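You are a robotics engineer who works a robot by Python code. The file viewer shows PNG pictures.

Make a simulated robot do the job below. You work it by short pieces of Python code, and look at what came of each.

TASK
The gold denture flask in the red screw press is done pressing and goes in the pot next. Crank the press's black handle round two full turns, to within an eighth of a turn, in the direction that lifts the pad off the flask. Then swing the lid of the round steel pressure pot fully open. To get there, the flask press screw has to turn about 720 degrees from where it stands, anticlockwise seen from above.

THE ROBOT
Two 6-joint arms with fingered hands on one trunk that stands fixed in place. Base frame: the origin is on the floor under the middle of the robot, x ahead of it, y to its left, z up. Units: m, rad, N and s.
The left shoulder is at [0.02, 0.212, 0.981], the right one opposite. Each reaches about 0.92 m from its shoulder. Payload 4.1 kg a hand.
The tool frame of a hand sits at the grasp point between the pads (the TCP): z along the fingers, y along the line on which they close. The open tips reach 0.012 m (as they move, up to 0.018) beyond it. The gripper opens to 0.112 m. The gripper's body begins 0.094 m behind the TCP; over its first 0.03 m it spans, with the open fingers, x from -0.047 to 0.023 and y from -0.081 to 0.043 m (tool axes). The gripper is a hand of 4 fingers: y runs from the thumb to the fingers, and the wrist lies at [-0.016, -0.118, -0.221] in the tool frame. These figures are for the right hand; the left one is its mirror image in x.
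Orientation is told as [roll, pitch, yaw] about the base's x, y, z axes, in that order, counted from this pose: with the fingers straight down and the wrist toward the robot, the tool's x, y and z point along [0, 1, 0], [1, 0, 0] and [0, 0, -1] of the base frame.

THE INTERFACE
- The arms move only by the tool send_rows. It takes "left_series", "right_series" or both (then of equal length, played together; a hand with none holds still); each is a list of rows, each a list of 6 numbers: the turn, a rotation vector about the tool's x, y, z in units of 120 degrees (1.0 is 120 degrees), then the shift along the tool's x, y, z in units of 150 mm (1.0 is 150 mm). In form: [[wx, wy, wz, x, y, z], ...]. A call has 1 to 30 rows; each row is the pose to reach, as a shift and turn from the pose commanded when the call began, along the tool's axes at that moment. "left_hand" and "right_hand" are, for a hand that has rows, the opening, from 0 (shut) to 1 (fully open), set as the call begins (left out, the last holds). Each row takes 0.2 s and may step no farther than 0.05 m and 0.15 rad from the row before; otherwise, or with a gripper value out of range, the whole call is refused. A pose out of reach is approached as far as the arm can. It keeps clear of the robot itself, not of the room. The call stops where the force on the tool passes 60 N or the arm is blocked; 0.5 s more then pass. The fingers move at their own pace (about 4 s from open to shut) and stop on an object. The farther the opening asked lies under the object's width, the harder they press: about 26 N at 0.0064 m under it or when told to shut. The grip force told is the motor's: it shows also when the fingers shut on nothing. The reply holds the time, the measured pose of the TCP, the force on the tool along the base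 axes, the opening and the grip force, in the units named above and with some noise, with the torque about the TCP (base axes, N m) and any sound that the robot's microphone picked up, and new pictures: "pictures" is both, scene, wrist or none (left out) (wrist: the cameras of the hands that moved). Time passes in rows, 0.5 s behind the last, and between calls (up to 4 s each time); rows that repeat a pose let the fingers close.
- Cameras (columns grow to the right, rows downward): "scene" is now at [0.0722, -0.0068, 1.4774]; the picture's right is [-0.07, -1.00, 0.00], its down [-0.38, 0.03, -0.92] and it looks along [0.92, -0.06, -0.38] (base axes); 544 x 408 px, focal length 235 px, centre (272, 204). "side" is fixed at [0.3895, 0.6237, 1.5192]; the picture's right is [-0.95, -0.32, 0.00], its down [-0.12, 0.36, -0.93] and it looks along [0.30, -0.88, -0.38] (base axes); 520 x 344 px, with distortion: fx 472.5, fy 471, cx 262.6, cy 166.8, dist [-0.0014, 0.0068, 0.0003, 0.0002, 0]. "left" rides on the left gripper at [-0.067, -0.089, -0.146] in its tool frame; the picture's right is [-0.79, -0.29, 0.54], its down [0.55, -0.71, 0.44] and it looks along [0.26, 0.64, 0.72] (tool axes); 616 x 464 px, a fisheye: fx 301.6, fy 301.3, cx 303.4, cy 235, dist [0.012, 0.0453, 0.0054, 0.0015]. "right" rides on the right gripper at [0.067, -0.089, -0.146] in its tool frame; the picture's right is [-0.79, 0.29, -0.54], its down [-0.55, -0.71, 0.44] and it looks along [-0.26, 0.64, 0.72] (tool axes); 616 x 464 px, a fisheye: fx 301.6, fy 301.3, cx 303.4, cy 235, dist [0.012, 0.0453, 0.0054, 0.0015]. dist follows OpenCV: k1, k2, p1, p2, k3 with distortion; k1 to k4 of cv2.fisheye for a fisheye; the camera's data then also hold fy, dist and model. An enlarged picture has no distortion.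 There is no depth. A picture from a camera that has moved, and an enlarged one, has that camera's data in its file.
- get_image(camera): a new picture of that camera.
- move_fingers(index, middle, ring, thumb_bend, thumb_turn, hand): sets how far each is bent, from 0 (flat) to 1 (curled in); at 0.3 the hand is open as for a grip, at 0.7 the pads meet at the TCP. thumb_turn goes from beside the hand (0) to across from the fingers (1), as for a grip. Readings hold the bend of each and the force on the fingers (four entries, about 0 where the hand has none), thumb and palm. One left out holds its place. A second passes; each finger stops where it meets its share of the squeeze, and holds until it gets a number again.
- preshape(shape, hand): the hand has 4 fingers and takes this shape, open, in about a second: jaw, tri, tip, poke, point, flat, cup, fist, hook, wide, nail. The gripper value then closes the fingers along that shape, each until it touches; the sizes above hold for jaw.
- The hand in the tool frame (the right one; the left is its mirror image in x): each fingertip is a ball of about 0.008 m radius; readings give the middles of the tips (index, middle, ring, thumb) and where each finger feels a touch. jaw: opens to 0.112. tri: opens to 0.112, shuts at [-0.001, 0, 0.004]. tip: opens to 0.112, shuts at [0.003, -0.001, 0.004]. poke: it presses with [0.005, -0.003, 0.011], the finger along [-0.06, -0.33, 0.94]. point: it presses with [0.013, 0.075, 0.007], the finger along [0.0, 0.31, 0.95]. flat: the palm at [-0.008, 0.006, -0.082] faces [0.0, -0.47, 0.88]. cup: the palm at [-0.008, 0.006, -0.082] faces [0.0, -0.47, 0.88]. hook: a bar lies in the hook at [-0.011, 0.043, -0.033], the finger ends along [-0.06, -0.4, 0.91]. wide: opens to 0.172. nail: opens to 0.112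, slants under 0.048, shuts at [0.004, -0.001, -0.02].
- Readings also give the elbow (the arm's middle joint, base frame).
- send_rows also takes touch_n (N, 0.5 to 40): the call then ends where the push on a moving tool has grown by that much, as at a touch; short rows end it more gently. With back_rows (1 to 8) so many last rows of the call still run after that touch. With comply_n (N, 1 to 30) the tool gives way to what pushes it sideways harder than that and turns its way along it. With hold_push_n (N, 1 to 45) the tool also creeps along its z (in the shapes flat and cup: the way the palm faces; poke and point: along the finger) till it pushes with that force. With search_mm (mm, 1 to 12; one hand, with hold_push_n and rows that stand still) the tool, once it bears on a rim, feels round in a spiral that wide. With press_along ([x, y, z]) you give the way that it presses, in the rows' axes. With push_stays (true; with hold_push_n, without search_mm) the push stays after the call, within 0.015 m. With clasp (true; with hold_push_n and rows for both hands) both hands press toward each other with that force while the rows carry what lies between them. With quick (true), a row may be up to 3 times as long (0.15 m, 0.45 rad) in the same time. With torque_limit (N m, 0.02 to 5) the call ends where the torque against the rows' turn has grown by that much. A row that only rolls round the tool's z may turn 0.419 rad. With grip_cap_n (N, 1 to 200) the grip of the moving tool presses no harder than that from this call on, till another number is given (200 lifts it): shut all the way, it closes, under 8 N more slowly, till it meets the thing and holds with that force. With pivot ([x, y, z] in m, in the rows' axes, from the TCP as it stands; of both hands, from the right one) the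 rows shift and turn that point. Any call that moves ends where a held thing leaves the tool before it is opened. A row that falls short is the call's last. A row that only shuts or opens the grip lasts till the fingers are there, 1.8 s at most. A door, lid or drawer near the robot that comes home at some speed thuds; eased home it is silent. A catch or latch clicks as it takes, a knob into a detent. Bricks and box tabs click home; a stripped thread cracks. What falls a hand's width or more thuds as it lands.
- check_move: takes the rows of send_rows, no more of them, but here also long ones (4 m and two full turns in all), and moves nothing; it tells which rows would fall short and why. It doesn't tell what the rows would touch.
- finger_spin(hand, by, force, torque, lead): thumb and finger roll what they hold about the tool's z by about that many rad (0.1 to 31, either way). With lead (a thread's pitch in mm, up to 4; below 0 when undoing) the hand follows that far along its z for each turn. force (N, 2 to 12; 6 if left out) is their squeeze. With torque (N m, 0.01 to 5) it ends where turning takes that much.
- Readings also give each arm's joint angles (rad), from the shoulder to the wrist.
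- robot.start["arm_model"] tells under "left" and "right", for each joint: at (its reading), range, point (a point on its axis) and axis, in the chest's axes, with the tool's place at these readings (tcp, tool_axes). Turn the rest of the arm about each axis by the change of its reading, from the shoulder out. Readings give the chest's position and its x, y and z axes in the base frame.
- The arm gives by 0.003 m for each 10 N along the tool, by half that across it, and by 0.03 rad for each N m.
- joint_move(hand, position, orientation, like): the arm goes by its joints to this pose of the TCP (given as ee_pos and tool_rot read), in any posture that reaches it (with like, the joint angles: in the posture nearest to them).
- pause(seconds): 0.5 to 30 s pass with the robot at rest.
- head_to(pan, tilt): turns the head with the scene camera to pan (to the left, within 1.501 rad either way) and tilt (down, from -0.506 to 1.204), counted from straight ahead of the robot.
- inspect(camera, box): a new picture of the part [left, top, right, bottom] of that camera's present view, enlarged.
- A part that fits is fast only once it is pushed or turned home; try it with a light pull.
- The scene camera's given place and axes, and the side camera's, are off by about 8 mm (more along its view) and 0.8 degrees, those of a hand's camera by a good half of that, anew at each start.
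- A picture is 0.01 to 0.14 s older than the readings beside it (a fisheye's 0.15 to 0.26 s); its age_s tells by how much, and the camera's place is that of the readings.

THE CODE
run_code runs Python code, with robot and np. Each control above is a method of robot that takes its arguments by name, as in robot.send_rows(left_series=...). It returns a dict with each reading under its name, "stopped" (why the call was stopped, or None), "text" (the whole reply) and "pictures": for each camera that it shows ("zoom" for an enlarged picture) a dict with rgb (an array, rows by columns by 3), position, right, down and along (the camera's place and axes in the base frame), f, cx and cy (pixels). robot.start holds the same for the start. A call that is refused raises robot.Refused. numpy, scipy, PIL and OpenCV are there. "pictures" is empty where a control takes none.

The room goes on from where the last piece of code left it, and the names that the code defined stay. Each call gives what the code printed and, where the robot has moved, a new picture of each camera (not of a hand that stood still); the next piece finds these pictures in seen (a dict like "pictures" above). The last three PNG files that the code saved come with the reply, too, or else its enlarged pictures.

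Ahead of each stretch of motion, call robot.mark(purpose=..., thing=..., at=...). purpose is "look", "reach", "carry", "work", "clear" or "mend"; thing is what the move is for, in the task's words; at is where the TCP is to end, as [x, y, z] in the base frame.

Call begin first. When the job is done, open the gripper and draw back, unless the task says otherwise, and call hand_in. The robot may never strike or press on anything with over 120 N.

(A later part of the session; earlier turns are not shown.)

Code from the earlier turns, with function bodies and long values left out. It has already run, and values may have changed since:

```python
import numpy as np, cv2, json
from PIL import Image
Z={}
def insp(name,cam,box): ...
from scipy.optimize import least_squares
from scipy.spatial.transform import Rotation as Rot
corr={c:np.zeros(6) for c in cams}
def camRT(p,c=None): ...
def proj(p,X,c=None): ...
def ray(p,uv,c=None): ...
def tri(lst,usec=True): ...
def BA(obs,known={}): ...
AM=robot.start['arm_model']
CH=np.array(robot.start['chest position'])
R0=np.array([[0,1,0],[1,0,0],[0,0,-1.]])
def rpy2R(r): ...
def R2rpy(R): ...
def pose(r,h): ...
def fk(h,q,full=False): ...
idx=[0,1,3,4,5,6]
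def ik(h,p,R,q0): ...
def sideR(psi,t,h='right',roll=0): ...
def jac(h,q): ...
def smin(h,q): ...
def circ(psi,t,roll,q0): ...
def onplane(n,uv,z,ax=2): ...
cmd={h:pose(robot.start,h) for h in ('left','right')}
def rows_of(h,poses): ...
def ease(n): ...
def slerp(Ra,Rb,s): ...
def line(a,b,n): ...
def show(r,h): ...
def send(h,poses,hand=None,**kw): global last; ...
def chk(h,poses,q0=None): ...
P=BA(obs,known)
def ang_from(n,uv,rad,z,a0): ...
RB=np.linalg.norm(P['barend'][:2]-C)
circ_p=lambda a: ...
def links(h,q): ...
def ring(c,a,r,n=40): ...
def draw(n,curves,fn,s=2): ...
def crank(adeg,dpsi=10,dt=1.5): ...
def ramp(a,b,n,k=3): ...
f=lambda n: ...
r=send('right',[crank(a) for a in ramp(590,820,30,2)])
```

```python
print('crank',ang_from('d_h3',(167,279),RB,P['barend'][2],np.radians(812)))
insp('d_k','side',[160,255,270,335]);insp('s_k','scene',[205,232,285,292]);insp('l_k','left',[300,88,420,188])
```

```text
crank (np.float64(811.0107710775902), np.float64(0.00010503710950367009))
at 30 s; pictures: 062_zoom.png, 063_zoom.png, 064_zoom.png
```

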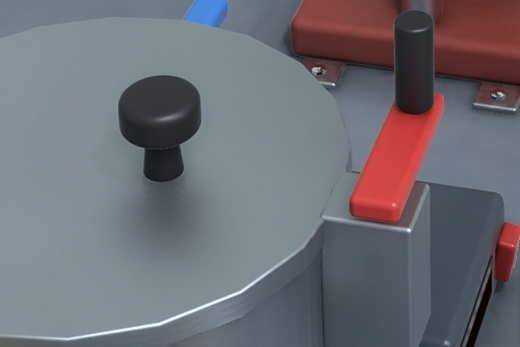

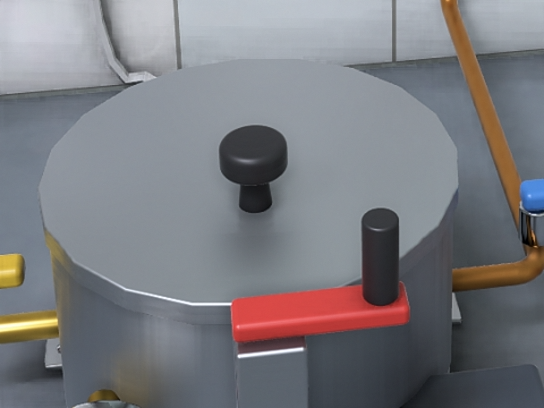

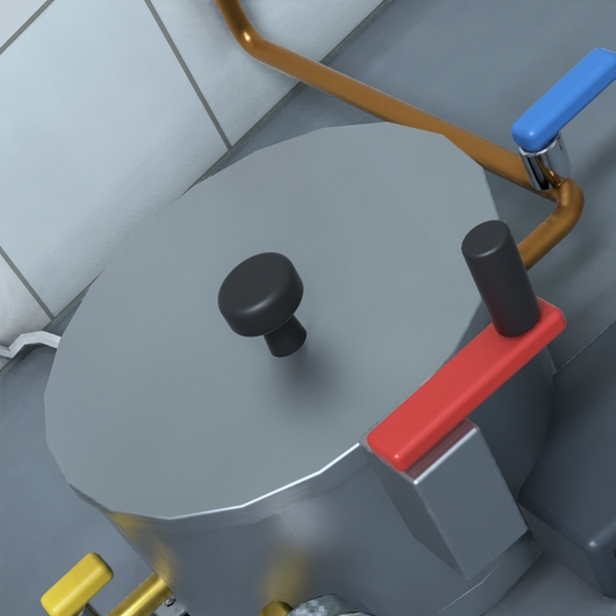

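```python
kb,e=tri([('d_k',(163,171)),('s_k',(255,202)),('l_k',(287,339)),('r_pot',(332,259))]);print('knob base',kb,e)
kt,e=tri([('d_k',(160,97)),('s_k',(253,145)),('l_k',(258,284)),('r_pot',(341,220))]);print('knob top',kt,e)
zl=kb[2]
edge={'s_k':[(39,190),(54,148),(127,87),(233,59),(343,66),(433,110),(457,150),(455,194),(439,224),(194,303),(131,291),(48,232)],
'l_k':[(45,395),(69,485),(163,517),(245,504),(327,471),(484,170),(443,133),(388,122),(260,152),(85,292)],
'd_pot':[(40,243),(85,298),(200,314),(315,279),(372,198),(340,145),(252,111),(111,139)],
'r_pot':[(172,170),(222,124),(268,119),(497,297),(445,354),(182,240)]}
E=np.array([onplane(n,uv,zl) for n in edge for uv in edge[n]])
s=least_squares(lambda x:np.linalg.norm(E[:,:2]-x[:2],axis=1)-x[2],[.75,.03,.1]);print('lid',s.x,(1000*s.fun).round(1));LC=s.x[:2];LR=s.x[2]
print('dir knob',np.degrees(np.arctan2(*(LC-kb[:2])[::-1])),np.linalg.norm(LC-kb[:2]))
b1,e=tri([('d_k',(410,231)),('s_k',(237,356)),('l_k',(414,481))]);print('block front-left top',b1,e)
b2,e=tri([('d_k',(430,184)),('s_k',(306,349)),('l_k',(478,424))]);print('block front-right top',b2,e)
bm=(b1+b2)/2;print('dir block',np.degrees(np.arctan2(*(LC-bm[:2])[::-1])),np.linalg.norm(LC-bm[:2]))
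for z in (zl,zl-.01,zl-.02):
    a,b=onplane('d_hinge',(174,140),z),onplane('d_hinge',(228,77),z);print('hinge block',a,b,np.degrees(np.arctan2(*((a+b)[:2]/2-LC)[::-1])),np.linalg.norm((a+b)[:2]/2-LC))
for n,w in (('d_k',82),('d_k',40),('s_k',68)):
    R_,t_=camRT(Z[n],corr[n[0]]);print('dia',w/Z[n]['f']*((kt-t_)@R_[:,2]))
print('lever corners',[onplane('d_k',uv,1.024).round(4) for uv in ((351,203),(401,208),(445,95))],[onplane('s_k',uv,1.024).round(4) for uv in ((232,300),(405,282))])
print('blue',tri([('s_pot',(465,139)),('l_pot',(398,115)),('r_pot',(581,404))]),'yellow',tri([('s_pot',(92,188)),('l_pot',(63,443)),('r_pot',(139,169))]))
print('wall',onplane('s_k',(181,69),.882),onplane('s_k',(394,61),.882))
```

```text
knob base [0.7208 0.0294 1.0133] [np.float64(0.8), np.float64(0.3), np.float64(0.8), np.float64(0.5)]
knob top [0.7191 0.029  1.0469] [np.float64(0.7), np.float64(0.1), np.float64(0.6), np.float64(0.4)]
lid [0.7497 0.0326 0.1023] [-0.9 -1.   0.7  0.6 -0.   0.9  0.6  0.4  0.6 -1.1 -0.6 -0.4  0.1  0.9 -0.7 -0.7  1.2  0.1  0.6 -0.2 -2.1  1.2  0.4  2.2  0.5  1.7  0.2 -4.  -0.2  0.4 -0.8
 -1.5 -2.3 -0.1  1.   2.2]
dir knob 6.369660096099516 0.029020119609617864
block front-left top [0.6153 0.0333 1.0142] [np.float64(0.7), np.float64(0.3), np.float64(0.7)]
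block front-right top [0.6175 0.0048 1.0145] [np.float64(0.7), np.float64(0.3), np.float64(0.9)]
dir block 5.799384807305068 0.1339412790484209
hinge block [0.8512 0.071  1.0133] [0.8548 0.0335 1.0133] 10.760884082900786 0.10517388906194217
hinge block [0.8604 0.06   1.0033] [0.864  0.0217 1.0033] 4.207010934227788 0.1128380249697466
hinge block [0.8695 0.049  0.9933] [0.8733 0.01   0.9933] -1.4498981063264065 0.12178255770981307
dia 0.031887421212104756
dia 0.015554839615660856
dia 0.03178257962782501
lever corners [array([0.6369, 0.0374, 1.024 ]), array([0.618 , 0.0342, 1.024 ]), array([ 0.6262, -0.0392,  1.024 ])] [array([0.6385, 0.0358, 1.024 ]), array([ 0.6454, -0.0383,  1.024 ])]
blue (array([ 0.7881, -0.1552,  0.9668]), [np.float64(0.4), np.float64(1.7), np.float64(1.4)]) yellow (array([0.7359, 0.1614, 0.9703]), [np.float64(0.8), np.float64(0.7), np.float64(0.1)])
wall [1.0568 0.0977 0.882 ] [ 1.0584 -0.0511  0.882 ]
at 30 s; pictures: none, as the robot has not moved
```

```python
yawp=np.radians(5.6);U=np.array([np.cos(yawp),np.sin(yawp),0]);V=np.array([-U[1],U[0],0]);ZZ=np.array([0,0,1.])
LC3=np.r_[LC,zl];HG=np.r_[LC,1.005]+.108*U
def lidR(th): return Rot.from_rotvec(V*np.radians(th)).as_matrix()
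def lidT(p,th): return HG+(np.array(p)-HG)@lidR(th).T
KN=np.array([.7198,.0292,1.037])
Z['s_0']=robot.start['pictures']['scene']
g=onplane('s_0',(125,355),.882);print('glass base',g,'top',onplane('s_0',(117,325),g[0],0))
b=onplane('s_0',(158,315),.882);print('box front right',b,'back right',onplane('s_0',(173,270),.882),'top',onplane('s_0',(149,252),b[0],0))
print('denture',onplane('s_0',(192,342),.89),'cup',onplane('s_0',(52,362),.882))
qR=np.array(last['right_joint angles'])
for psi,t,roll in [(72,48,-10),(72,44,-10),(65,50,-10),(80,44,-10),(65,55,-15),(58,55,-15),(72,52,-18)]:
    RK=sideR(psi,t,roll=roll);q=qR.copy();mn=9;Q=[]
    for p,R in line((cmd['right'][0]+[-.04,0,.05],cmd['right'][1]),(KN-.05*RK[:,2],RK),14):
        q,e=ik('right',p,R,q);mn=min(mn,smin('right',q));Q.append(q)
    print(psi,t,roll,'path smin',round(mn,3),'step',abs(np.diff(Q,axis=0)).max().round(2),'latch in tool',RK.T@(P['latch']-KN))
    for th in (0,14,18):
        q,e=ik('right',lidT(KN,th),lidR(th)@RK,q);print('   ',th,q.round(2),round(e,4),round(smin('right',q),3))
```

```text
glass base [0.5234 0.3287 0.882 ] top [0.5234 0.324  0.9883]
box front right [0.6472 0.2902 0.882 ] back right [0.8646 0.3104 0.882 ] top [0.6472 0.2752 1.1109]
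denture [0.5421 0.1629 0.89  ] cup [0.5177 0.5009 0.882 ]
72 48 -10 path smin 0.008 step 0.6 latch in tool [-0.0292 -0.0696 -0.0747]
    0 [-0.33  0.76  0.    1.48 -1.4   0.06  1.93] 0.0 0.003
    14 [-0.43  1.03  0.    0.53 -0.17  0.94  0.81] 0.0 0.023
    18 [-0.43  1.13  0.    0.26 -0.16  1.12  0.81] 0.0111 0.0
72 44 -10 path smin 0.0 step 1.07 latch in tool [-0.024  -0.0687 -0.0773]
    0 [-0.37  0.78  0.    1.4  -0.61  0.07  1.21] 0.0041 0.0
    14 [-0.41  0.95  0.    0.71 -0.14  0.78  0.83] 0.0 0.037
    18 [-0.41  1.14  0.    0.25 -0.11  1.11  0.81] 0.0039 0.0
65 50 -10 path smin 0.015 step 0.16 latch in tool [-0.0389 -0.0609 -0.0778]
    0 [-0.35  0.75  0.    1.51 -1.68  0.19  2.27] 0.0 0.016
    14 [-0.47  1.    0.    0.64 -0.36  0.9   1.02] 0.0 0.027
    18 [-0.47  1.13  0.    0.3  -0.31  1.13  0.95] 0.0098 0.0
80 44 -10 path smin 0.0 step 0.28 latch in tool [-0.0156 -0.0779 -0.0704]
    0 [-0.21  0.79  0.    1.42 -1.88 -0.2   2.31] 0.0 0.012
    14 [-0.14  0.85  0.    1.12 -2.49 -0.49  3.  ] 0.0345 0.033
    18 [-0.13  0.86  0.    1.1  -2.47 -0.52  3.  ] 0.049 0.034
65 55 -15 path smin 0.019 step 0.23 latch in tool [-0.0398 -0.0658 -0.0732]
    0 [-0.39  0.77  0.    1.45 -1.34  0.23  1.83] 0.0 0.016
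    14 [-0.47  1.14  0.    0.3  -0.32  1.11  0.82] 0.0011 0.0
    18 [-0.47  1.13  0.    0.3  -0.32  1.13  0.84] 0.0164 0.0
58 55 -15 path smin 0.026 step 0.12 latch in tool [-0.0473 -0.0563 -0.0766]
    0 [-0.41  0.77  0.    1.49 -1.56  0.34  2.13] 0.0 0.026
    14 [-0.5   1.06  0.    0.53 -0.48  1.01  1.04] 0.0 0.017
    18 [-0.51  1.14  0.    0.33 -0.44  1.14  0.99] 0.0135 0.0
72 52 -18 path smin 0.006 step 0.79 latch in tool [-0.0241 -0.0746 -0.0716]
    0 [-0.4   0.79  0.    1.31 -0.46  0.18  0.87] 0.0 0.012
    14 [-0.42  1.12  0.    0.31 -0.12  1.06  0.6 ] 0.0 0.005
    18 [-0.42  1.13  0.    0.25 -0.12  1.11  0.64] 0.0143 0.0
at 30 s; pictures: none, as the robot has not moved
```

```python
def handpts(h,w,shape='jaw'):
    y=w/2+.008;s=(y-.014)/.05;l=lambda a,b:a+(b-a)*s
    ch={'i':[(l(.0075,.012),y,.004,.008),(l(.008,.012),l(.022,.057),-.010,.008),(.011,l(.034,.046),-.034,.011),(.012,.024,-.085,.012)],
        'm':[(-.011,y,.004,.008),(-.011,l(.025,.064),-.010,.008),(-.011,l(.044,.068),-.035,.011),(-.011,.03,-.082,.012)],
        'r':[(l(-.03,-.034),y,0,.008),(l(-.031,-.034),l(.024,.062),-.013,.008),(-.034,l(.04,.058),-.038,.011),(-.036,.025,-.08,.012)],
        't':[(0,-y,.003,.008),(0,l(-.021,-.063),-.018,.011),(0,l(-.036,-.056),-.052,.014),(0,-.048,-.10,.02)]}
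    if shape=='tri': ch['r']=[(-.027,-.022,-.045,.008),(-.029,-.006,-.043,.008),(-.033,.02,-.04,.011),(-.036,.025,-.08,.012)]
    pts=[];lab=[]
    for k,c in ch.items():
        c=np.array(c)
        for a,b in zip(c[:-1],c[1:]):
            for t in (0,.25,.5,.75): pts.append(a+(b-a)*t);lab.append(k)
    for x in (-.033,-.013,.007):
        for t in np.linspace(0,1,4): pts.append((x,.02-.075*t,-.093-.042*t,.019));lab.append('p')
    for t in (0,.5,1): pts.append((-.016,-.072-.046*t,-.16-.061*t,.042));lab.append('w')
    pts+=[(.07,-.095,-.153,.024),(.04,-.085,-.16,.012)];lab+=['c','c']
    pts=np.array(pts)
    if h=='left': pts[:,0]*=-1
    return pts,np.array(lab)
def body(h,q,w,shape='jaw',pR=None):
    p,R=fk(h,q) if pR is None else pR
    pts,lab=handpts(h,w,shape);W=np.c_[p+pts[:,:3]@R.T,pts[:,3]]
    L=links(h,q);wp,ax=L[5];e=L[3][0];f=L[4][0]
    sg=np.sign((f-wp)@ax);fw=wp+sg*ax*.065
    ex=[np.r_[wp+sg*ax*.03,.042],np.r_[fw,.043]]+[np.r_[fw+(f-fw)*t,.038] for t in (.25,.5,.75,1)]+[np.r_[e,.06]]
    return np.r_[W,ex],np.r_[lab,['a']*len(ex)]
def sd_cyl(X,c,ax,r,hh):
    d=X-c;a=d@ax;rr=np.linalg.norm(d-np.outer(a,ax),axis=1);q=np.c_[rr-r,abs(a)-hh]
    return np.linalg.norm(np.maximum(q,0),axis=1)+np.minimum(q.max(1),0)
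def sd_box(X,lo,hi):
    lo,hi=np.array(lo),np.array(hi);q=abs(X-(lo+hi)/2)-(hi-lo)/2
    return np.linalg.norm(np.maximum(q,0),axis=1)+np.minimum(q.max(1),0)
def obst(th):
    n=lidR(th)@ZZ
    return {'lid':lambda X:sd_cyl(X,lidT(LC3-.005*ZZ,th),n,.103,.005),
     'knob':lambda X:sd_cyl(X,lidT([.7198,.0292,1.040],th),n,.016,.007),
     'pot':lambda X:sd_cyl(X,np.r_[LC,.943],ZZ,.102,.061),
     'latchH':lambda X:sd_cyl(X,np.array([.6346,-.0276,1.044]),ZZ,.008,.022),
     'latch':lambda X:sd_box(X,[.613,-.041,.95],[.648,.038,1.025]),
     'gauge':lambda X:np.linalg.norm(X-[.635,.094,.939],axis=1)-.032,
     'yellow':lambda X:sd_box(X,[.72,.135,.92],[.755,.19,.975]),
     'glass':lambda X:sd_cyl(X,np.array([.523,.326,.935]),ZZ,.038,.057),
     'box':lambda X:sd_box(X,[.64,.272,.88],[.9,.55,1.115]),
     'table':lambda X:sd_box(X,[.44,-.7,0],[1.1,1,.884]),
     'press':lambda X:sd_box(X,[.69,-.47,.88],[.75,-.225,1.13]),
     'crank':lambda X:sd_cyl(X,np.array([.723,-.2515,1.155]),ZZ,.011,.03),
     'wall':lambda X:1.02-X[:,0]}
def clear(h,q,w,th,shape='jaw',lim=.03,pR=None):
    B,lab=body(h,q,w,shape,pR);o={}
    for k,f in obst(th).items():
        d=f(B[:,:3])-B[:,3];i=d.argmin()
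        if d[i]<lim:o[k]=f'{lab[i]}{1000*d[i]:.0f}'
    return o
def topR(phi,tau): return Rot.from_rotvec([0,0,np.radians(phi)]).as_matrix()@R0@Rot.from_rotvec([0,-np.radians(tau),0]).as_matrix()
for phi,tau in [(95,35),(95,40),(80,35),(80,40),(70,38),(60,35)]:
    RK=topR(phi,tau);q=qR.copy();mn=9;Q=[]
    K=np.array([.7198,.0292,1.036])
    for p,R in line((cmd['right'][0]+[-.04,0,.05],cmd['right'][1]),(K-.05*RK[:,2],RK),14):
        q,e=ik('right',p,R,q);mn=min(mn,smin('right',q));Q.append(q)
    print(phi,tau,'z',RK[:,2],'path smin',round(mn,3),'step',abs(np.diff(Q,axis=0)).max().round(2))
    for th in (0,15,18):
        q,e=ik('right',lidT(K,th),RK,q);print('   ',th,q.round(2),round(e,4),round(smin('right',q),3),clear('right',q,.03,th,'tri'))
```

```text
95 35 z [ 0.5714  0.05   -0.8192] path smin 0.002 step 1.81
    0 [-0.22  1.04  0.    0.6  -2.8  -1.01  1.3 ] 0.0 0.025 {'lid': 'i7', 'knob': 't-1', 'pot': 'i16'}
    15 [-0.23  1.14  0.    0.3  -2.83 -1.16  1.37] 0.0115 0.0 {'lid': 'i2', 'knob': 'm-1'}
    18 [-0.23  1.13  0.    0.3  -2.83 -1.15  1.37] 0.0152 0.0 {'lid': 'i-0', 'knob': 'm-2'}
95 40 z [ 0.6403  0.056  -0.766 ] path smin 0.014 step 2.27
    0 [-0.22  0.93  0.    0.9  -2.72 -0.77  1.14] 0.0 0.041 {'lid': 'i6', 'knob': 't-1', 'pot': 'i16', 'latchH': 't27'}
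    15 [-0.23  1.09  0.    0.4  -2.82 -1.07  1.3 ] 0.0 0.009 {'lid': 'i6', 'knob': 't-1'}
    18 [-0.23  1.13  0.    0.3  -2.82 -1.12  1.33] 0.0032 0.0 {'lid': 'i4', 'knob': 't-1'}
80 35 z [ 0.5649 -0.0996 -0.8192] path smin 0.0 step 0.55
    0 [-0.25  0.9   0.    0.96 -2.86 -0.64  1.48] 0.0113 0.045 {'lid': 'i6', 'knob': 'm-1', 'pot': 'i15', 'latchH': 't23'}
    15 [-0.25  0.95  0.    0.75 -2.86 -0.78  1.51] 0.0186 0.036 {'lid': 'i5', 'knob': 'm-3'}
    18 [-0.25  0.97  0.    0.69 -2.86 -0.81  1.52] 0.0203 0.032 {'lid': 'i5', 'knob': 'm-4'}
80 40 z [ 0.633  -0.1116 -0.766 ] path smin 0.0 step 0.73
    0 [-0.26  0.85  0.    1.08 -2.86 -0.49  1.43] 0.0073 0.042 {'lid': 'i6', 'knob': 'm0', 'pot': 'i15', 'latchH': 't19'}
    15 [-0.26  0.89  0.    0.91 -2.86 -0.62  1.45] 0.0144 0.042 {'lid': 'i6', 'knob': 'm-2'}
    18 [-0.26  0.9   0.    0.86 -2.86 -0.65  1.45] 0.0159 0.04 {'lid': 'i5', 'knob': 'm-3'}
70 38 z [ 0.5785 -0.2106 -0.788 ] path smin 0.014 step 0.92
    0 [-0.52  0.88  0.    1.07 -0.42  0.5  -0.78] 0.0 0.039 {'lid': 'i6', 'knob': 't-1', 'pot': 'i16', 'latchH': 't28'}
    15 [-0.53  0.95  0.    0.78 -0.32  0.7  -0.89] 0.0 0.036 {'lid': 'i8', 'knob': 't-1'}
    18 [-0.53  0.98  0.    0.69 -0.3   0.76 -0.92] 0.0 0.031 {'lid': 'i9', 'knob': 't-1'}
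60 35 z [ 0.4967 -0.2868 -0.8192] path smin 0.025 step 0.57
    0 [-0.54  0.9   0.    1.05 -0.64  0.56 -0.42] 0.0 0.036 {'lid': 'i7', 'knob': 't-1', 'pot': 'i16'}
    15 [-0.56  1.    0.    0.71 -0.49  0.78 -0.61] 0.0 0.029 {'lid': 't9', 'knob': 't-1'}
    18 [-0.56  1.04  0.    0.59 -0.45  0.85 -0.66] 0.0 0.021 {'lid': 't9', 'knob': 't-1'}
at 30 s; pictures: none, as the robot has not moved
```

```python
import time
# fast kinematics
def rod(a,t):
    K=np.array([[0,-a[2],a[1]],[a[2],0,-a[0]],[-a[1],a[0],0]]);return np.eye(3)+np.sin(t)*K+(1-np.cos(t))*K@K
AX={h:[np.array(a)/max(np.linalg.norm(a),1e-9) for a in AM[h]['axis']] for h in AM};PT={h:np.array(AM[h]['point']) for h in AM}
TT={h:(lambda u:u[0]@u[2])(np.linalg.svd(np.array(AM[h]['tool_axes']).T)) for h in AM}
def kin(h,q):
    R=np.eye(3);t=np.zeros(3);L=[]
    for i in range(7):
        a=AX[h][i];p=PT[h][i];L.append((R@p+t+CH,R@a))
        if i==2: continue
        Ri=rod(a,q[i]-AM[h]['at'][i]);t=t+R@(p-Ri@p);R=R@Ri
    return R@np.array(AM[h]['tcp'])+t+CH,R@TT[h],L
def fk(h,q,full=False):
    p,R,L=kin(h,q);return (p,R,[l[0] for l in L]) if full else (p,R)
def links(h,q): return kin(h,q)[2]
def jac(h,q):
    p,R,L=kin(h,q);A=np.array([L[i][1] for i in idx]);O=np.array([L[i][0] for i in idx]);return np.c_[np.cross(A,p-O),.25*A].T
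def rim(th,beta,delta,gam,rho=0,r=.083,dn=0):
    b,d_,g=np.radians([beta,delta,gam])
    p=LC3-.005*ZZ+dn*ZZ+r*(-np.cos(b)*U+np.sin(b)*V);d=np.cos(d_)*U-np.sin(d_)*V
    z=np.cos(g)*d+np.sin(g)*ZZ;y=np.cos(g)*ZZ-np.sin(g)*d
    return lidT(p,th),lidR(th)@np.c_[np.cross(y,z),y,z]@rod([0,0,1],np.radians(rho))
qL=np.array(AM['left']['at'])
def allik(h,p,R):
    S=[]
    for q5 in (-2.2,-.8,.8,2.2):
        for q6 in (.7,-.7):
            for q7 in (-1.5,1.5):
                q,e=ik(h,p,R,[-.2,.6,0,1.4,q5,q6,q7])
                if e<1e-4 and not any(np.allclose(q,s,atol=.02) for s in S): S.append(q)
    return S
for th,beta,delta,gam in [(16,65,45,-20),(16,65,45,-35),(16,70,65,-25),(16,80,85,-25),(45,70,65,-15),(45,70,65,0),(75,70,65,10),(100,70,65,25),(110,70,65,30),(110,75,80,28)]:
    p,R=rim(th,beta,delta,gam);print(th,beta,delta,gam,p)
    for q in allik('left',p,R): print('     ',q.round(2),round(smin('left',q),3),clear('left',q,.022,th))
```

```text
16 65 45 -20 [0.7138 0.1047 1.0476]
      [-0.02  0.7   0.    1.76 -0.81 -0.93  0.4 ] 0.084 {'lid': 't2', 'pot': 't18', 'glass': 'w26', 'box': 'w25'}
      [ 0.11  0.73  0.    1.35  1.93  0.81 -2.26] 0.064 {'lid': 't2', 'pot': 't18', 'glass': 'w26', 'box': 'w25'}
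16 65 45 -35 [0.7138 0.1047 1.0476]
      [-0.02  0.65  0.    1.65 -1.14 -0.61  0.73] 0.053 {'lid': 't-3', 'pot': 't21', 'box': 'w15'}
      [-0.    0.69  0.    1.18  1.34  0.59 -1.64] 0.051 {'lid': 't-3', 'pot': 't21', 'box': 'w15'}
16 70 65 -25 [0.72   0.108  1.0458]
      [ 0.14  0.88  0.    1.35 -1.46 -1.09  0.99] 0.068 {'lid': 't1', 'pot': 't17', 'glass': 'a-17', 'box': 'w-37'}
      [ 0.13  0.94  0.    0.82  1.43  1.1  -1.61] 0.064 {'lid': 't1', 'pot': 't17', 'box': 'w-37'}
16 80 85 -25 [0.733  0.1131 1.042 ]
45 70 65 -15 [0.7559 0.1116 1.1038]
      [ 0.1   0.92  0.    1.06 -1.62 -0.92  1.74] 0.046 {'lid': 't4', 'box': 'w-31'}
      [ 0.06  1.    0.    0.48  1.16  0.99 -0.79] 0.039 {'lid': 't4', 'box': 'w-31'}
45 70 65 0 [0.7559 0.1116 1.1038]
      [ 0.04  0.84  0.    1.39 -1.07 -0.95  1.22] 0.072 {'lid': 'r6', 'glass': 'a24', 'box': 'w-27'}
      [ 0.11  0.89  0.    0.9   1.69  0.86 -1.37] 0.059 {'lid': 'r6', 'box': 'w-27'}
75 70 65 10 [0.8176 0.1176 1.1376]
      [ 0.01  0.91  0.    1.01 -1.5  -0.5   2.11] 0.03 {'lid': 't5', 'box': 'a-13'}
      [-0.06  0.99  0.    0.45  0.85  0.61 -0.12] 0.034 {'lid': 't5', 'box': 'w4'}
100 70 65 25 [0.8764 0.1234 1.1387]
110 70 65 30 [0.8991 0.1256 1.132 ]
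110 75 80 28 [0.8965 0.1275 1.1255]
at 30 s; pictures: none, as the robot has not moved
```

```python
insp('s_b','scene',[50,195,200,370]);insp('l_b','left',[190,170,340,350])
Z['r_0']=robot.start['pictures']['right']
Image.fromarray(cv2.resize(Z['r_0']['rgb'][0:170,0:200],None,fx=4,fy=4,interpolation=cv2.INTER_CUBIC)).save('c.png')
Image.fromarray(cv2.resize(Z['s_b']['rgb'],None,fx=2,fy=2,interpolation=cv2.INTER_CUBIC)).save('a.png');Image.fromarray(Z['l_b']['rgb']).save('b.png')
```

```text
at 30 s; pictures: c.png, a.png, b.png
```

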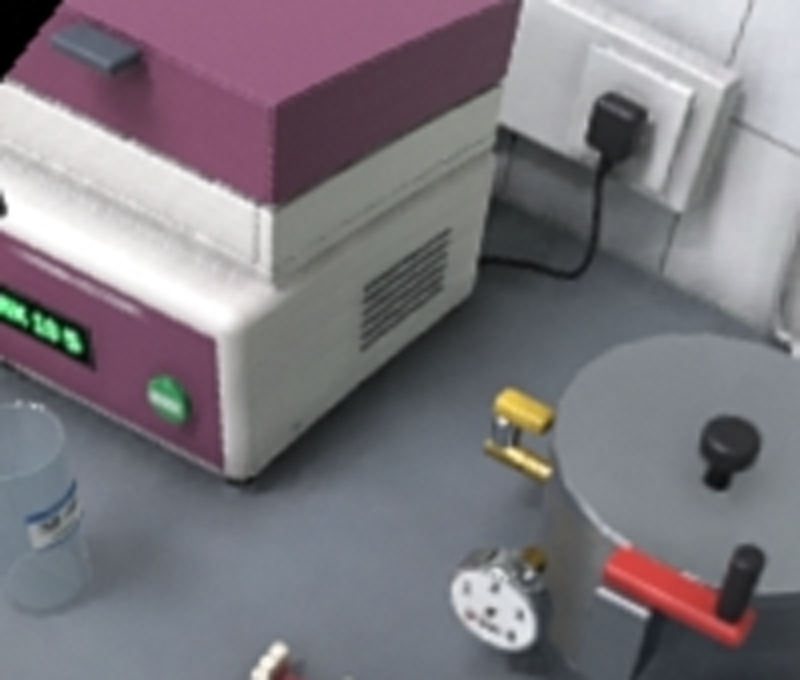

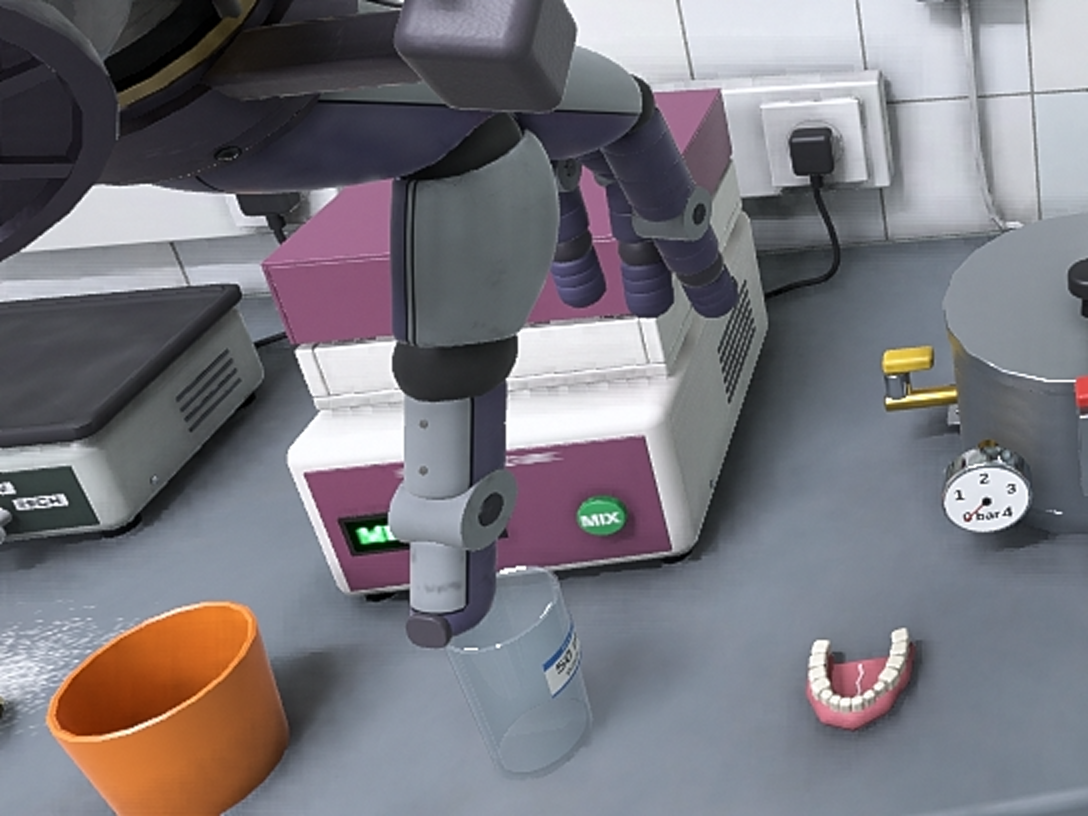

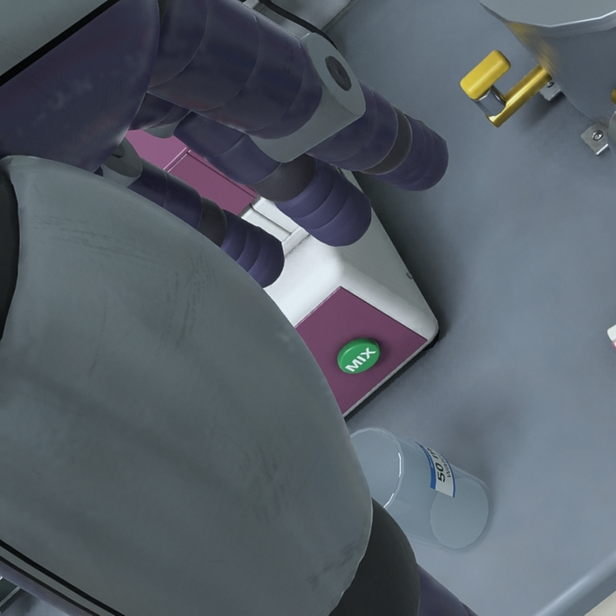

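```python
def tri2(lst,x0):
    s=least_squares(lambda X:np.concatenate([(proj(Z[n],X,corr[n[0]])-uv)/Z[n]['f'] for n,uv in lst]),x0);return s.x,(s.fun*1000).round(1)
print('back top',tri2([('s_b',(360,45)),('r_0',(130,-1))],[.85,.3,1.1]))
print('back lid bottom',tri2([('s_b',(366,80)),('r_0',(125.5,21))],[.85,.3,1.1]))
print('front step',tri2([('s_b',(334,188)),('r_0',(69,71))],[.7,.3,1.]))
print('panel top right',tri2([('s_b',(323,218)),('r_0',(54,84)),('l_b',(341,286))],[.65,.3,1.]))
print('glass top',tri2([('s_b',(252,304)),('l_b',(365,468))],[.52,.3,1.]))
_ob=obst
def obst(th):
    o=_ob(th);o['box']=lambda X:np.minimum(sd_box(X,[.685,.287,.88],[.9,.55,1.10]),sd_box(X,[.64,.285,.88],[.9,.55,1.0]));return o
rgL=np.array(AM['left']['range'])[idx]
def full(x):
    q=np.zeros(7);q[idx]=x;return q
def rel(q,th):
    p,R=fk('left',q);Rl=lidR(th);pl=HG+Rl.T@(p-HG)-(LC3-.005*ZZ);R=Rl.T@R
    z=R[:,2];gam=np.degrees(np.arcsin(z[2]));delta=np.degrees(np.arctan2(-z@V,z@U));rho=np.degrees(np.arctan2(R[2,0],R[2,1]))
    return np.hypot(*pl[:2]),pl[2],np.degrees(np.arctan2(pl@V,-pl@U)),delta,gam,rho
hinge_=lambda v:max(v,0)
def res1(x,th,B0):
    q=full(x);r_,dn,beta,delta,gam,rho=rel(q,th);B,lab=body('left',q,.022)
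    out=[(r_-.083)/.0005,dn/.0005,(beta-B0)/4,(delta-beta)/25,hinge_(abs(delta-beta)-30)/3,gam/20,hinge_(gam-30)/2,hinge_(-20-gam)/2,rho/6,hinge_(.028-smin('left',q))/.002,hinge_(.65-q[3])/.05]
    for k,f in obst(th).items():
        if k in('lid','press','crank'): continue
        d=(f(B[:,:3])-B[:,3]).min();out.append(hinge_((.012 if k in('pot','knob') else .035)-d)/.003)
    return np.array(out)
for B0 in (45,60):
  for name,q0 in (('neg',[-.02,.7,1.76,-.81,-.93,.4]),('pos',[0,.69,1.18,1.34,.59,-1.64]),('pos2',[-.1,.69,1.5,-2.5,.7,2.5])):
    x=np.array(q0);print(B0,name)
    for th in (16,35,55,75,95,110):
        xp=x.copy();s=least_squares(lambda x:np.r_[res1(x,th,B0),(x-xp)*.7],x,bounds=(rgL[:,0]+.08,rgL[:,1]-.08),max_nfev=60);x=s.x
        print('  ',th,x.round(2),np.round(rel(full(x),th)[2:]),round(s.cost,1),round(smin('left',full(x)),3),clear('left',full(x),.022,th))
```

```text
back top (array([0.8797, 0.3164, 1.1139]), array([ 0.7,  2.4,  0.4, -2. ]))
back lid bottom (array([0.8835, 0.3187, 1.0518]), array([ 0.4,  1.1,  0.1, -0.9]))
front step (array([0.6852, 0.3023, 1.0021]), array([-0.2, -0.5, -0. ,  0.5]))
panel top right (array([0.6408, 0.3011, 0.9927]), array([-1.6, -0.3,  0.1,  0.6,  0.7, -1. ]))
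glass top (array([0.5411, 0.339 , 0.9673]), array([ 0.2,  0. , -0.2,  0.2]))
45 neg
   16 [-0.12  0.7   1.92 -0.47 -1.17  0.1 ] [ 45.  38. -10.  -0.] 0.2 0.109 {'lid': 'm5', 'pot': 't23'}
   35 [-0.15  0.65  1.77 -0.46 -0.93  0.4 ] [45. 43.  2.  0.] 0.0 0.093 {'lid': 't6'}
   55 [-0.2   0.65  1.46 -0.53 -0.39  0.74] [45. 44.  6.  0.] 0.2 0.044 {'lid': 't6'}
   75 [-0.18  0.79  1.16 -0.71 -0.25  1.27] [45. 57. 20.  1.] 0.7 0.028 {'lid': 't4'}
   95 [-0.15  1.01  0.85 -0.69 -0.26  1.68] [53. 86. 30. 13.] 7.1 0.027 {'lid': 't2'}
   110 [-0.15  1.17  0.62 -0.35 -0.22  1.66] [ 72. 110.  30.  25.] 38.7 0.025 {'lid': 'i-0'}
45 pos
   16 [ 0.09  0.69  1.44  1.97  0.83 -2.31] [ 45.  46. -20.  -0.] 0.7 0.066 {'lid': 't3', 'pot': 't25'}
   35 [ 0.05  0.68  1.42  2.19  0.77 -2.23] [45. 46. -0.  0.] 0.0 0.062 {'lid': 'i6'}
   55 [-0.05  0.67  1.22  2.18  0.37 -1.99] [45. 42. 12. -0.] 0.2 0.028 {'lid': 't5'}
   75 [-0.03  0.83  0.99  2.31  0.38 -1.57] [46. 69. 30.  2.] 1.7 0.028 {'lid': 't2'}
   95 [-0.03  0.99  0.8   2.78  0.28 -1.7 ] [57. 94. 41. 15.] 35.0 0.024 {'lid': 'i-1', 'box': 'a28'}
   110 [-0.01  1.14  0.69  2.78  0.29 -1.01] [ 86. 131.  30.  16.] 102.4 0.024 {'lid': 'i1', 'box': 'a13'}
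45 pos2
   16 [-0.24  0.65  1.96 -2.78  1.09  2.77] [ 40.   6. -21.  -9.] 4.5 0.105 {'lid': 'r0', 'knob': 'i30', 'pot': 't27'}
   35 [-0.18  0.55  1.68 -2.78  0.44  2.65] [ 44.  13. -15.  -2.] 1.2 0.05 {'lid': 't4'}
   55 [-0.15  0.62  1.4  -2.78  0.22  2.75] [44. 20.  4. -1.] 0.6 0.028 {'lid': 'r5'}
   75 [-0.15  0.76  1.17 -2.66  0.22  2.84] [45. 29. 28. -1.] 1.2 0.028 {'lid': 't2'}
   95 [-0.16  0.95  0.9  -2.14  0.21  2.92] [49. 62. 45. -0.] 37.2 0.02 {'lid': 't-1'}
   110 [-0.15  1.11  0.68 -1.74  0.2   2.92] [64. 95. 47. 14.] 93.4 0.01 {'lid': 't-2'}
60 neg
   16 [-0.06  0.67  1.81 -0.7  -0.91  0.31] [ 59.  42. -20.  -0.] 0.8 0.085 {'lid': 't2', 'pot': 't20'}
   35 [-0.03  0.74  1.65 -0.78 -0.99  0.71] [60. 54. -0. -0.] 0.1 0.088 {'lid': 'm6'}
   55 [-0.06  0.74  1.43 -0.9  -0.67  1.18] [60. 58.  6.  0.] 0.1 0.06 {'lid': 't6'}
   75 [-0.07  0.83  1.14 -1.18 -0.38  1.77] [60. 62. 15.  0.] 0.4 0.031 {'lid': 't5'}
   95 [-0.13  0.99  0.91 -0.71 -0.26  1.93] [62. 93. 29.  4.] 2.3 0.027 {'lid': 't2'}
   110 [-0.15  1.15  0.67 -0.33 -0.21  1.76] [ 76. 112.  29.  20.] 18.8 0.026 {'lid': 'i1'}
60 pos
   16 [ 0.09  0.7   1.43  2.01  0.78 -2.35] [ 59.  43. -20.  -0.] 1.0 0.062 {'lid': 't2', 'pot': 't20'}
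   35 [ 0.11  0.77  1.26  2.02  0.87 -1.99] [60. 53. -0. -0.] 0.1 0.067 {'lid': 'r6'}
   55 [ 0.04  0.78  1.04  1.82  0.61 -1.44] [60. 59.  9.  0.] 0.2 0.046 {'lid': 't5'}
   75 [-0.05  0.89  0.72  1.33  0.4  -0.57] [60. 69. 19.  1.] 0.8 0.032 {'lid': 't4'}
   95 [-0.04  1.05  0.55  1.58  0.27 -0.16] [ 70. 104.  29.   5.] 21.2 0.019 {'lid': 't2', 'box': 'w29'}
   110 [-0.16  1.15  0.45  0.16  0.19  1.55] [ 81. 114.  30.   2.] 25.9 0.026 {'lid': 't2'}
60 pos2
   16 [-0.21  0.65  1.95 -2.78  1.06  2.89] [ 47.  11. -21. -17.] 13.5 0.103 {'lid': 'r-4', 'pot': 't26'}
   35 [-0.13  0.56  1.57 -2.78  0.23  2.75] [ 53.  20. -21.  -8.] 4.5 0.028 {'lid': 'r0'}
   55 [-0.13  0.63  1.4  -2.78  0.22  2.87] [55. 23.  4. -7.] 2.6 0.028 {'lid': 'r2'}
   75 [-0.12  0.76  1.17 -2.74  0.22  2.92] [59. 28. 28. -3.] 1.9 0.028 {'lid': 't2'}
   95 [-0.13  0.93  0.95 -2.18  0.21  2.92] [64. 58. 44. -2.] 33.3 0.021 {'lid': 't-1'}
   110 [-0.15  1.08  0.75 -1.74  0.22  2.92] [73. 92. 47. 11.] 78.7 0.012 {'lid': 't-2'}
at 30 s; pictures: none, as the robot has not moved
```

```python
def bez(Ps,s):
    Ps=[np.array(p,float) for p in Ps]
    while len(Ps)>1: Ps=[a+(b-a)*s for a,b in zip(Ps[:-1],Ps[1:])]
    return Ps[0]
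def jpath(h,Qs,end,ss):
    # Cartesian rows along a joint-space curve, tied to the commanded start and the wanted end
    a=fk(h,Qs[0]);b=fk(h,Qs[-1]);out=[]
    ra=Rot.from_matrix(cmd[h][1]@a[1].T).as_rotvec();rb=Rot.from_matrix(end[1]@b[1].T).as_rotvec()
    for s in ss:
        p,R=fk(h,bez(Qs,s));out.append((p+(1-s)*(cmd[h][0]-a[0])+s*(end[0]-b[0]),Rot.from_rotvec((1-s)*ra+s*rb).as_matrix()@R))
    return out
K=np.array([.7198,.0292,1.0345])
for PHI,TAU in ((65,36),):
    RK=topR(PHI,TAU);KG=K-.002*np.r_[RK[:2,2]/np.linalg.norm(RK[:2,2]),0];KP=KG-.055*RK[:,2]
    q0,_=ik('right',*cmd['right'],qR);q1,_=ik('right',cmd['right'][0]+[-.012,0,.04],cmd['right'][1],q0)
    qg,_=ik('right',KG,RK,[-.53,.9,0,1.05,-.5,.55,-.6]);q3,_=ik('right',KP,RK,qg);print(q0,q3,qg)
    Qs=[q0,q0+1.0*(q1-q0),q0+2*(q1-q0),q3+.5*(q3-qg),q3];ss=ramp(0,1,28,4)
    pathR=jpath('right',Qs,(KP,RK),ss);prev=cmd['right']
    for i,(s,(p,R)) in enumerate(zip(ss,pathR)):
        q=bez(Qs,s);print(p,R[:,2].round(2),round(np.linalg.norm(p-prev[0]),3),round(Rot.from_matrix(R@prev[1].T).magnitude(),3),round(smin('right',q),3),clear('right',q,min(.056,.012+.0056*i),0,'tri',pR=(p,R)));prev=(p,R)
chk('right',pathR+[(KG,RK),(lidT(KG,17),lidR(17)@topR(PHI,TAU+15))])
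```

```text
[-0.2404  0.5439  0.      1.5797 -1.8464  0.8917  2.8149] [-0.5978  0.8166  0.      1.0879 -0.5505  0.6018 -0.5372] [-0.5321  0.8871  0.      1.0688 -0.5321  0.526  -0.5863]
[ 0.7326 -0.2463  1.1579] [ 0.8   0.09 -0.6 ] 0.002 0.0 0.069 {'press': 'm12', 'crank': 'm-3'}
[ 0.7317 -0.2463  1.1612] [ 0.8   0.09 -0.6 ] 0.003 0.0 0.069 {'press': 'm16', 'crank': 'm-1'}
[ 0.7304 -0.2462  1.1659] [ 0.8   0.09 -0.6 ] 0.005 0.002 0.069 {'press': 't21', 'crank': 'm0'}
[ 0.7287 -0.2455  1.1715] [ 0.79  0.09 -0.6 ] 0.006 0.007 0.068 {'press': 't26', 'crank': 'm2'}
[ 0.7269 -0.2441  1.176 ] [ 0.78  0.09 -0.61] 0.005 0.016 0.068 {'crank': 'm2'}
[ 0.7251 -0.2415  1.1792] [ 0.77  0.09 -0.63] 0.004 0.027 0.067 {'crank': 'm2'}
[ 0.7234 -0.2375  1.1808] [ 0.75  0.09 -0.65] 0.005 0.04 0.066 {'crank': 'm1'}
[ 0.7216 -0.2319  1.1807] [ 0.73  0.09 -0.68] 0.006 0.054 0.065 {'crank': 'm-2'}
[ 0.7197 -0.2246  1.1789] [ 0.69  0.1  -0.72] 0.008 0.07 0.063 {'crank': 'm-7'}
[ 0.7175 -0.2153  1.1753] [ 0.65  0.1  -0.76] 0.01 0.087 0.062 {'crank': 'm-13'}
[ 0.715  -0.2041  1.1701] [ 0.6   0.09 -0.8 ] 0.013 0.104 0.06 {'crank': 'm-10'}
[ 0.712  -0.1909  1.1637] [ 0.54  0.08 -0.84] 0.015 0.12 0.058 {'press': 'm29', 'crank': 'm0'}
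[ 0.7084 -0.1759  1.1562] [ 0.47  0.07 -0.88] 0.017 0.136 0.056 {'press': 'm28', 'crank': 'm14'}
[ 0.7044 -0.1592  1.1481] [ 0.4   0.05 -0.91] 0.019 0.151 0.054 {}
[ 0.7    -0.1412  1.1397] [ 0.34  0.01 -0.94] 0.02 0.164 0.052 {}
[ 0.6955 -0.1221  1.1314] [ 0.29 -0.03 -0.96] 0.021 0.174 0.05 {}
[ 0.6912 -0.1023  1.1235] [ 0.26 -0.08 -0.96] 0.022 0.182 0.048 {}
[ 0.6875 -0.082   1.1162] [ 0.24 -0.13 -0.96] 0.022 0.186 0.047 {}
[ 0.6846 -0.0616  1.1096] [ 0.25 -0.18 -0.95] 0.022 0.186 0.045 {}
[ 0.6826 -0.0413  1.1038] [ 0.28 -0.22 -0.94] 0.021 0.182 0.044 {}
[ 0.6817 -0.0215  1.0987] [ 0.32 -0.24 -0.92] 0.02 0.174 0.043 {'latchH': 't23'}
[ 0.6817 -0.0028  1.0944] [ 0.37 -0.26 -0.89] 0.019 0.16 0.042 {'latchH': 't19'}
[0.6824 0.014  1.0906] [ 0.42 -0.27 -0.87] 0.017 0.14 0.042 {'latchH': 't22'}
[0.6837 0.0281 1.0872] [ 0.47 -0.26 -0.84] 0.014 0.115 0.042 {'latchH': 't28'}
[0.6854 0.0382 1.084 ] [ 0.51 -0.25 -0.82] 0.011 0.083 0.041 {}
[0.6869 0.0426 1.0815] [ 0.53 -0.25 -0.81] 0.005 0.038 0.041 {}
[0.6881 0.0437 1.0799] [ 0.53 -0.25 -0.81] 0.002 0.012 0.041 {}
[0.6887 0.0437 1.079 ] [ 0.53 -0.25 -0.81] 0.001 0.002 0.041 {}
right hand would fall short: row 30 (row 30: the arm is stretched; short by 0.01 m and 0.035 rad; no clear posture reaches the last pose from here; it does with the tool turned by [0.07, -0.209, 0.14] rad about the base axes)
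right fingertips at the last pose, as now bent (base frame): [[0.735, 0.044, 1.064], [0.749, 0.04, 1.076], [0.722, 0.02, 1.13], [0.728, 0.016, 1.074]]
at 30 s; pictures: scene, side
```

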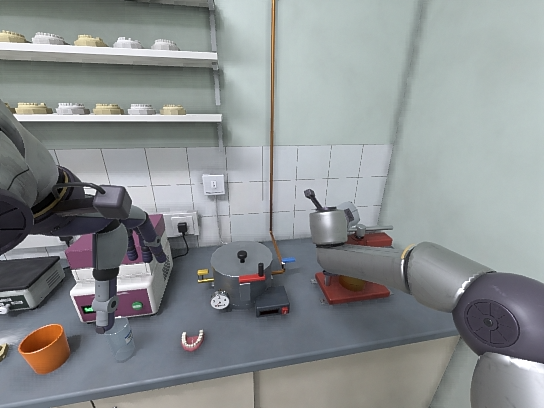

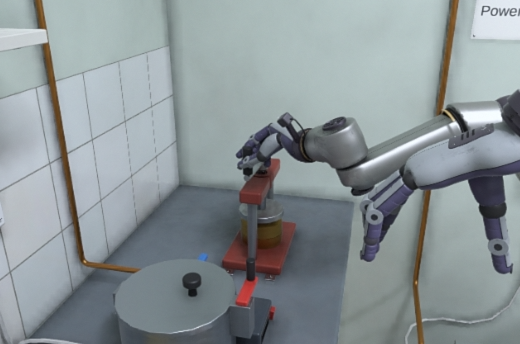

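```python
def chk2(h,poses): return robot.check_move(**{h+'_series':rows_of(h,poses)})['text'].split('\n')[0]
W1=(cmd['right'][0]+[-.022,0,.052],cmd['right'][1])
for PHI,TAU in ((65,40),(70,40),(70,43),(60,42)):
    RK=topR(PHI,TAU);KG=K-.002*np.r_[RK[:2,2]/np.linalg.norm(RK[:2,2]),0];KP=KG-.055*RK[:,2]
    q1,_=ik('right',*W1,q0);qg,_=ik('right',KG,RK,[-.53,.9,0,1.05,-.5,.55,-.6]);q3,_=ik('right',KP,RK,qg)
    mid=[fk('right',q1+(q3-q1)*s) for s in np.linspace(0,1,16)]
    print(PHI,TAU,qg.round(2),round(smin('right',qg),3),clear('right',qg,.05,0,'tri'))
    for th in (14,17):
      for nm,Rl in (('fixed',RK),('axis',lidR(th)@topR(PHI,TAU+th))):
        q,e=ik('right',lidT(KG,th),Rl,qg);print('   ',th,nm,q.round(2),chk2('right',mid+[(KG,RK),(lidT(KG,th/2),slerp(RK,Rl,.5)),(lidT(KG,th),Rl)])[:110],clear('right',q,.028,th,'tri'))
```

```text
65 40 [-0.53  0.85  0.    1.22 -0.78  0.41 -0.38] 0.027 {'lid': 'i4', 'knob': 't9', 'pot': 'i14', 'latchH': 't24'}
    14 fixed [-0.55  0.9   0.    0.97 -0.57  0.57 -0.6 ] every row is in reach {'lid': 'i7', 'knob': 't-2'}
    14 axis [-0.58  0.98  0.    0.82 -0.58  0.74 -0.7 ] every row is in reach {'lid': 'i4', 'knob': 't-2'}
    17 fixed [-0.55  0.92  0.    0.9  -0.53  0.62 -0.65] every row is in reach {'lid': 'i8', 'knob': 'm-2'}
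    17 axis [-0.58  1.03  0.    0.67 -0.54  0.84 -0.78] every row is in reach {'lid': 'i4', 'knob': 't-2'}
70 40 [-0.52  0.85  0.    1.16 -0.53  0.42 -0.68] 0.032 {'lid': 'i4', 'knob': 't9', 'pot': 'i14', 'latchH': 't22'}
    14 fixed [-0.54  0.9   0.    0.92 -0.4   0.59 -0.83] every row is in reach {'lid': 'i7', 'knob': 't-2'}
    14 axis [-0.56  0.96  0.    0.81 -0.44  0.73 -0.86] every row is in reach {'lid': 'i4', 'knob': 't-2'}
    17 fixed [-0.54  0.92  0.    0.85 -0.37  0.64 -0.86] every row is in reach {'lid': 'i7', 'knob': 'm-2'}
    17 axis [-0.56  1.    0.    0.68 -0.42  0.82 -0.92] every row is in reach {'lid': 'i4', 'knob': 't-2'}
70 43 [-0.51  0.82  0.    1.28 -0.77  0.32 -0.48] 0.021 {'lid': 'i4', 'knob': 't9', 'pot': 'i13', 'latchH': 't21'}
    14 fixed [-0.54  0.87  0.    1.05 -0.52  0.49 -0.73] every row is in reach {'lid': 'i6', 'knob': 't-2'}
    14 axis [-0.56  0.91  0.    0.95 -0.55  0.61 -0.78] every row is in reach {'lid': 'i4', 'knob': 't-2'}
    17 fixed [-0.54  0.88  0.    0.98 -0.49  0.53 -0.77] every row is in reach {'lid': 'i7', 'knob': 'm-2'}
    17 axis [-0.57  0.95  0.    0.85 -0.52  0.68 -0.84] every row is in reach {'lid': 'i4', 'knob': 't-2'}
60 42 [-0.53  0.84  0.    1.31 -1.13  0.4  -0.  ] 0.026 {'lid': 'i4', 'knob': 't9', 'pot': 'i13', 'latchH': 't27'}
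    14 fixed [-0.56  0.89  0.    1.08 -0.84  0.53 -0.31] every row is in reach {'lid': 'i7', 'knob': 'm-2'}
    14 axis [-0.6   0.97  0.    0.89 -0.77  0.72 -0.49] every row is in reach {'lid': 'i4', 'knob': 't-2'}
    17 fixed [-0.57  0.91  0.    1.01 -0.79  0.57 -0.37] every row is in reach {'lid': 't8', 'knob': 'm-2'}
    17 axis [-0.6   1.03  0.    0.75 -0.72  0.81 -0.6 ] every row is in reach {'lid': 'i4', 'knob': 't-2'}
at 30 s; pictures: scene, side
```

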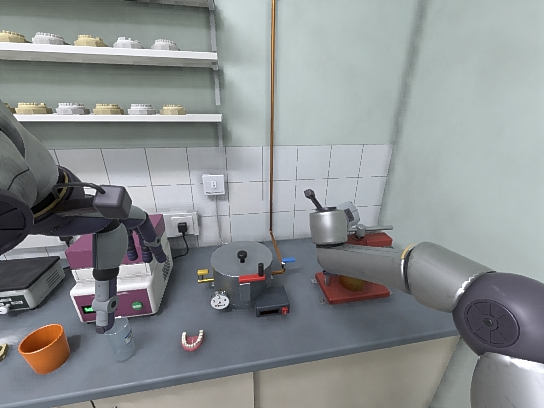

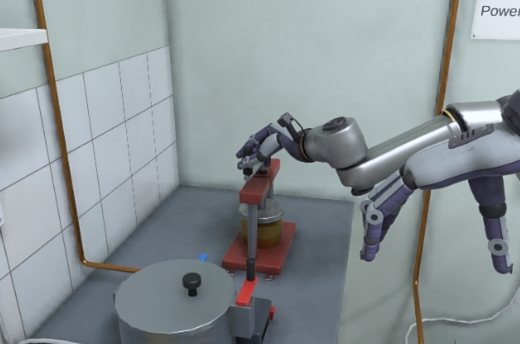

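```python
PHI,TAU=72,39
RK=topR(PHI,TAU);KG=K-.002*np.r_[RK[:2,2]/np.linalg.norm(RK[:2,2]),0];KP=KG-.055*RK[:,2]
q1,_=ik('right',*W1,q0);qg,_=ik('right',KG,RK,[-.53,.9,0,1.05,-.5,.55,-.6]);q3,_=ik('right',KP,RK,qg)
c0=cmd['right'];up=line(c0,W1,7);cmd['right']=W1
ss=ramp(0,1,24,3);Qs=[q1,q3];pathR=jpath('right',Qs,(KP,RK),ss)
pathR=[(p+[0,0,.02*4*s*(1-s)],R) for s,(p,R) in zip(ss,pathR)];cmd['right']=c0
prev=W1;q=q1;ok=True
for p,R in pathR:
    q,e=ik('right',p,R,q);c=clear('right',q,.058,0,'tri',pR=(p,R));st=Rot.from_matrix(R@prev[1].T).magnitude();prev=(p,R)
    print(p,round(st,3),round(smin('right',q),3),c);ok&=st<.149 and all(int(v[1:])>14 for v in c.values())
t=chk2('right',[W1]+pathR);print(t);assert ok and 'every row' in t
robot.mark(purpose='clear',thing="the press's black handle",at=list(W1[0]))
r=send('right',up,hand=.52)
if not r['stopped']:
    robot.mark(purpose='reach',thing="the knob on the pressure pot's lid",at=list(KG))
    r=send('right',pathR)
    insp('d_k2','side',[140,205,280,325]);insp('r_k2','right',[185,205,365,385]);insp('d_h4','side',[222,138,298,188])
    print(proj(Z['r_k2'],kt,corr['r']))
```

```text
[ 0.7111 -0.2424  1.2049] 0.043 0.067 {'crank': 'm18'}
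[ 0.7109 -0.2346  1.1982] 0.085 0.065 {'crank': 'm8'}
[ 0.7101 -0.2226  1.1884] 0.128 0.063 {'crank': 'm-3'}
[ 0.7085 -0.2104  1.179 ] 0.128 0.06 {'crank': 'm-12'}
[ 0.7064 -0.198   1.1701] 0.127 0.058 {'crank': 'm-4'}
[ 0.7038 -0.1855  1.1616] 0.127 0.056 {'press': 'm29', 'crank': 'm6'}
[ 0.701  -0.1729  1.1536] 0.127 0.055 {'press': 'm28', 'crank': 'm19'}
[ 0.698  -0.1604  1.1461] 0.127 0.053 {}
[ 0.6949 -0.1479  1.1391] 0.127 0.052 {}
[ 0.692  -0.1353  1.1325] 0.126 0.05 {}
[ 0.6892 -0.1228  1.1264] 0.126 0.049 {}
[ 0.6867 -0.1103  1.1206] 0.126 0.048 {}
[ 0.6845 -0.0978  1.1152] 0.125 0.047 {}
[ 0.6828 -0.0852  1.1101] 0.125 0.046 {}
[ 0.6815 -0.0724  1.1054] 0.125 0.046 {}
[ 0.6806 -0.0594  1.1009] 0.124 0.045 {}
[ 0.6802 -0.0462  1.0966] 0.124 0.044 {}
[ 0.6803 -0.0327  1.0927] 0.124 0.044 {'latchH': 't26'}
[ 0.6807 -0.0189  1.089 ] 0.123 0.043 {'latchH': 't19'}
[ 0.6815 -0.0046  1.0856] 0.123 0.043 {'knob': 'i25', 'latchH': 't16'}
[0.6825 0.01   1.0825] 0.122 0.042 {'knob': 'i23', 'latchH': 't18'}
[0.6837 0.0251 1.0797] 0.121 0.042 {'knob': 'i27', 'latchH': 't23'}
[0.6845 0.0353 1.078 ] 0.081 0.041 {'latchH': 't29'}
[0.685  0.0405 1.0772] 0.04 0.041 {}
every row is in reach
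Traceback (most recent call last):
  File "code35", line 12, in <module>
    t=chk2('right',[W1]+pathR);print(t);assert ok and 'every row' in t
                                               ^^^^^^^^^^^^^^^^^^^^^^^
AssertionError
at 30 s; pictures: scene, side
```

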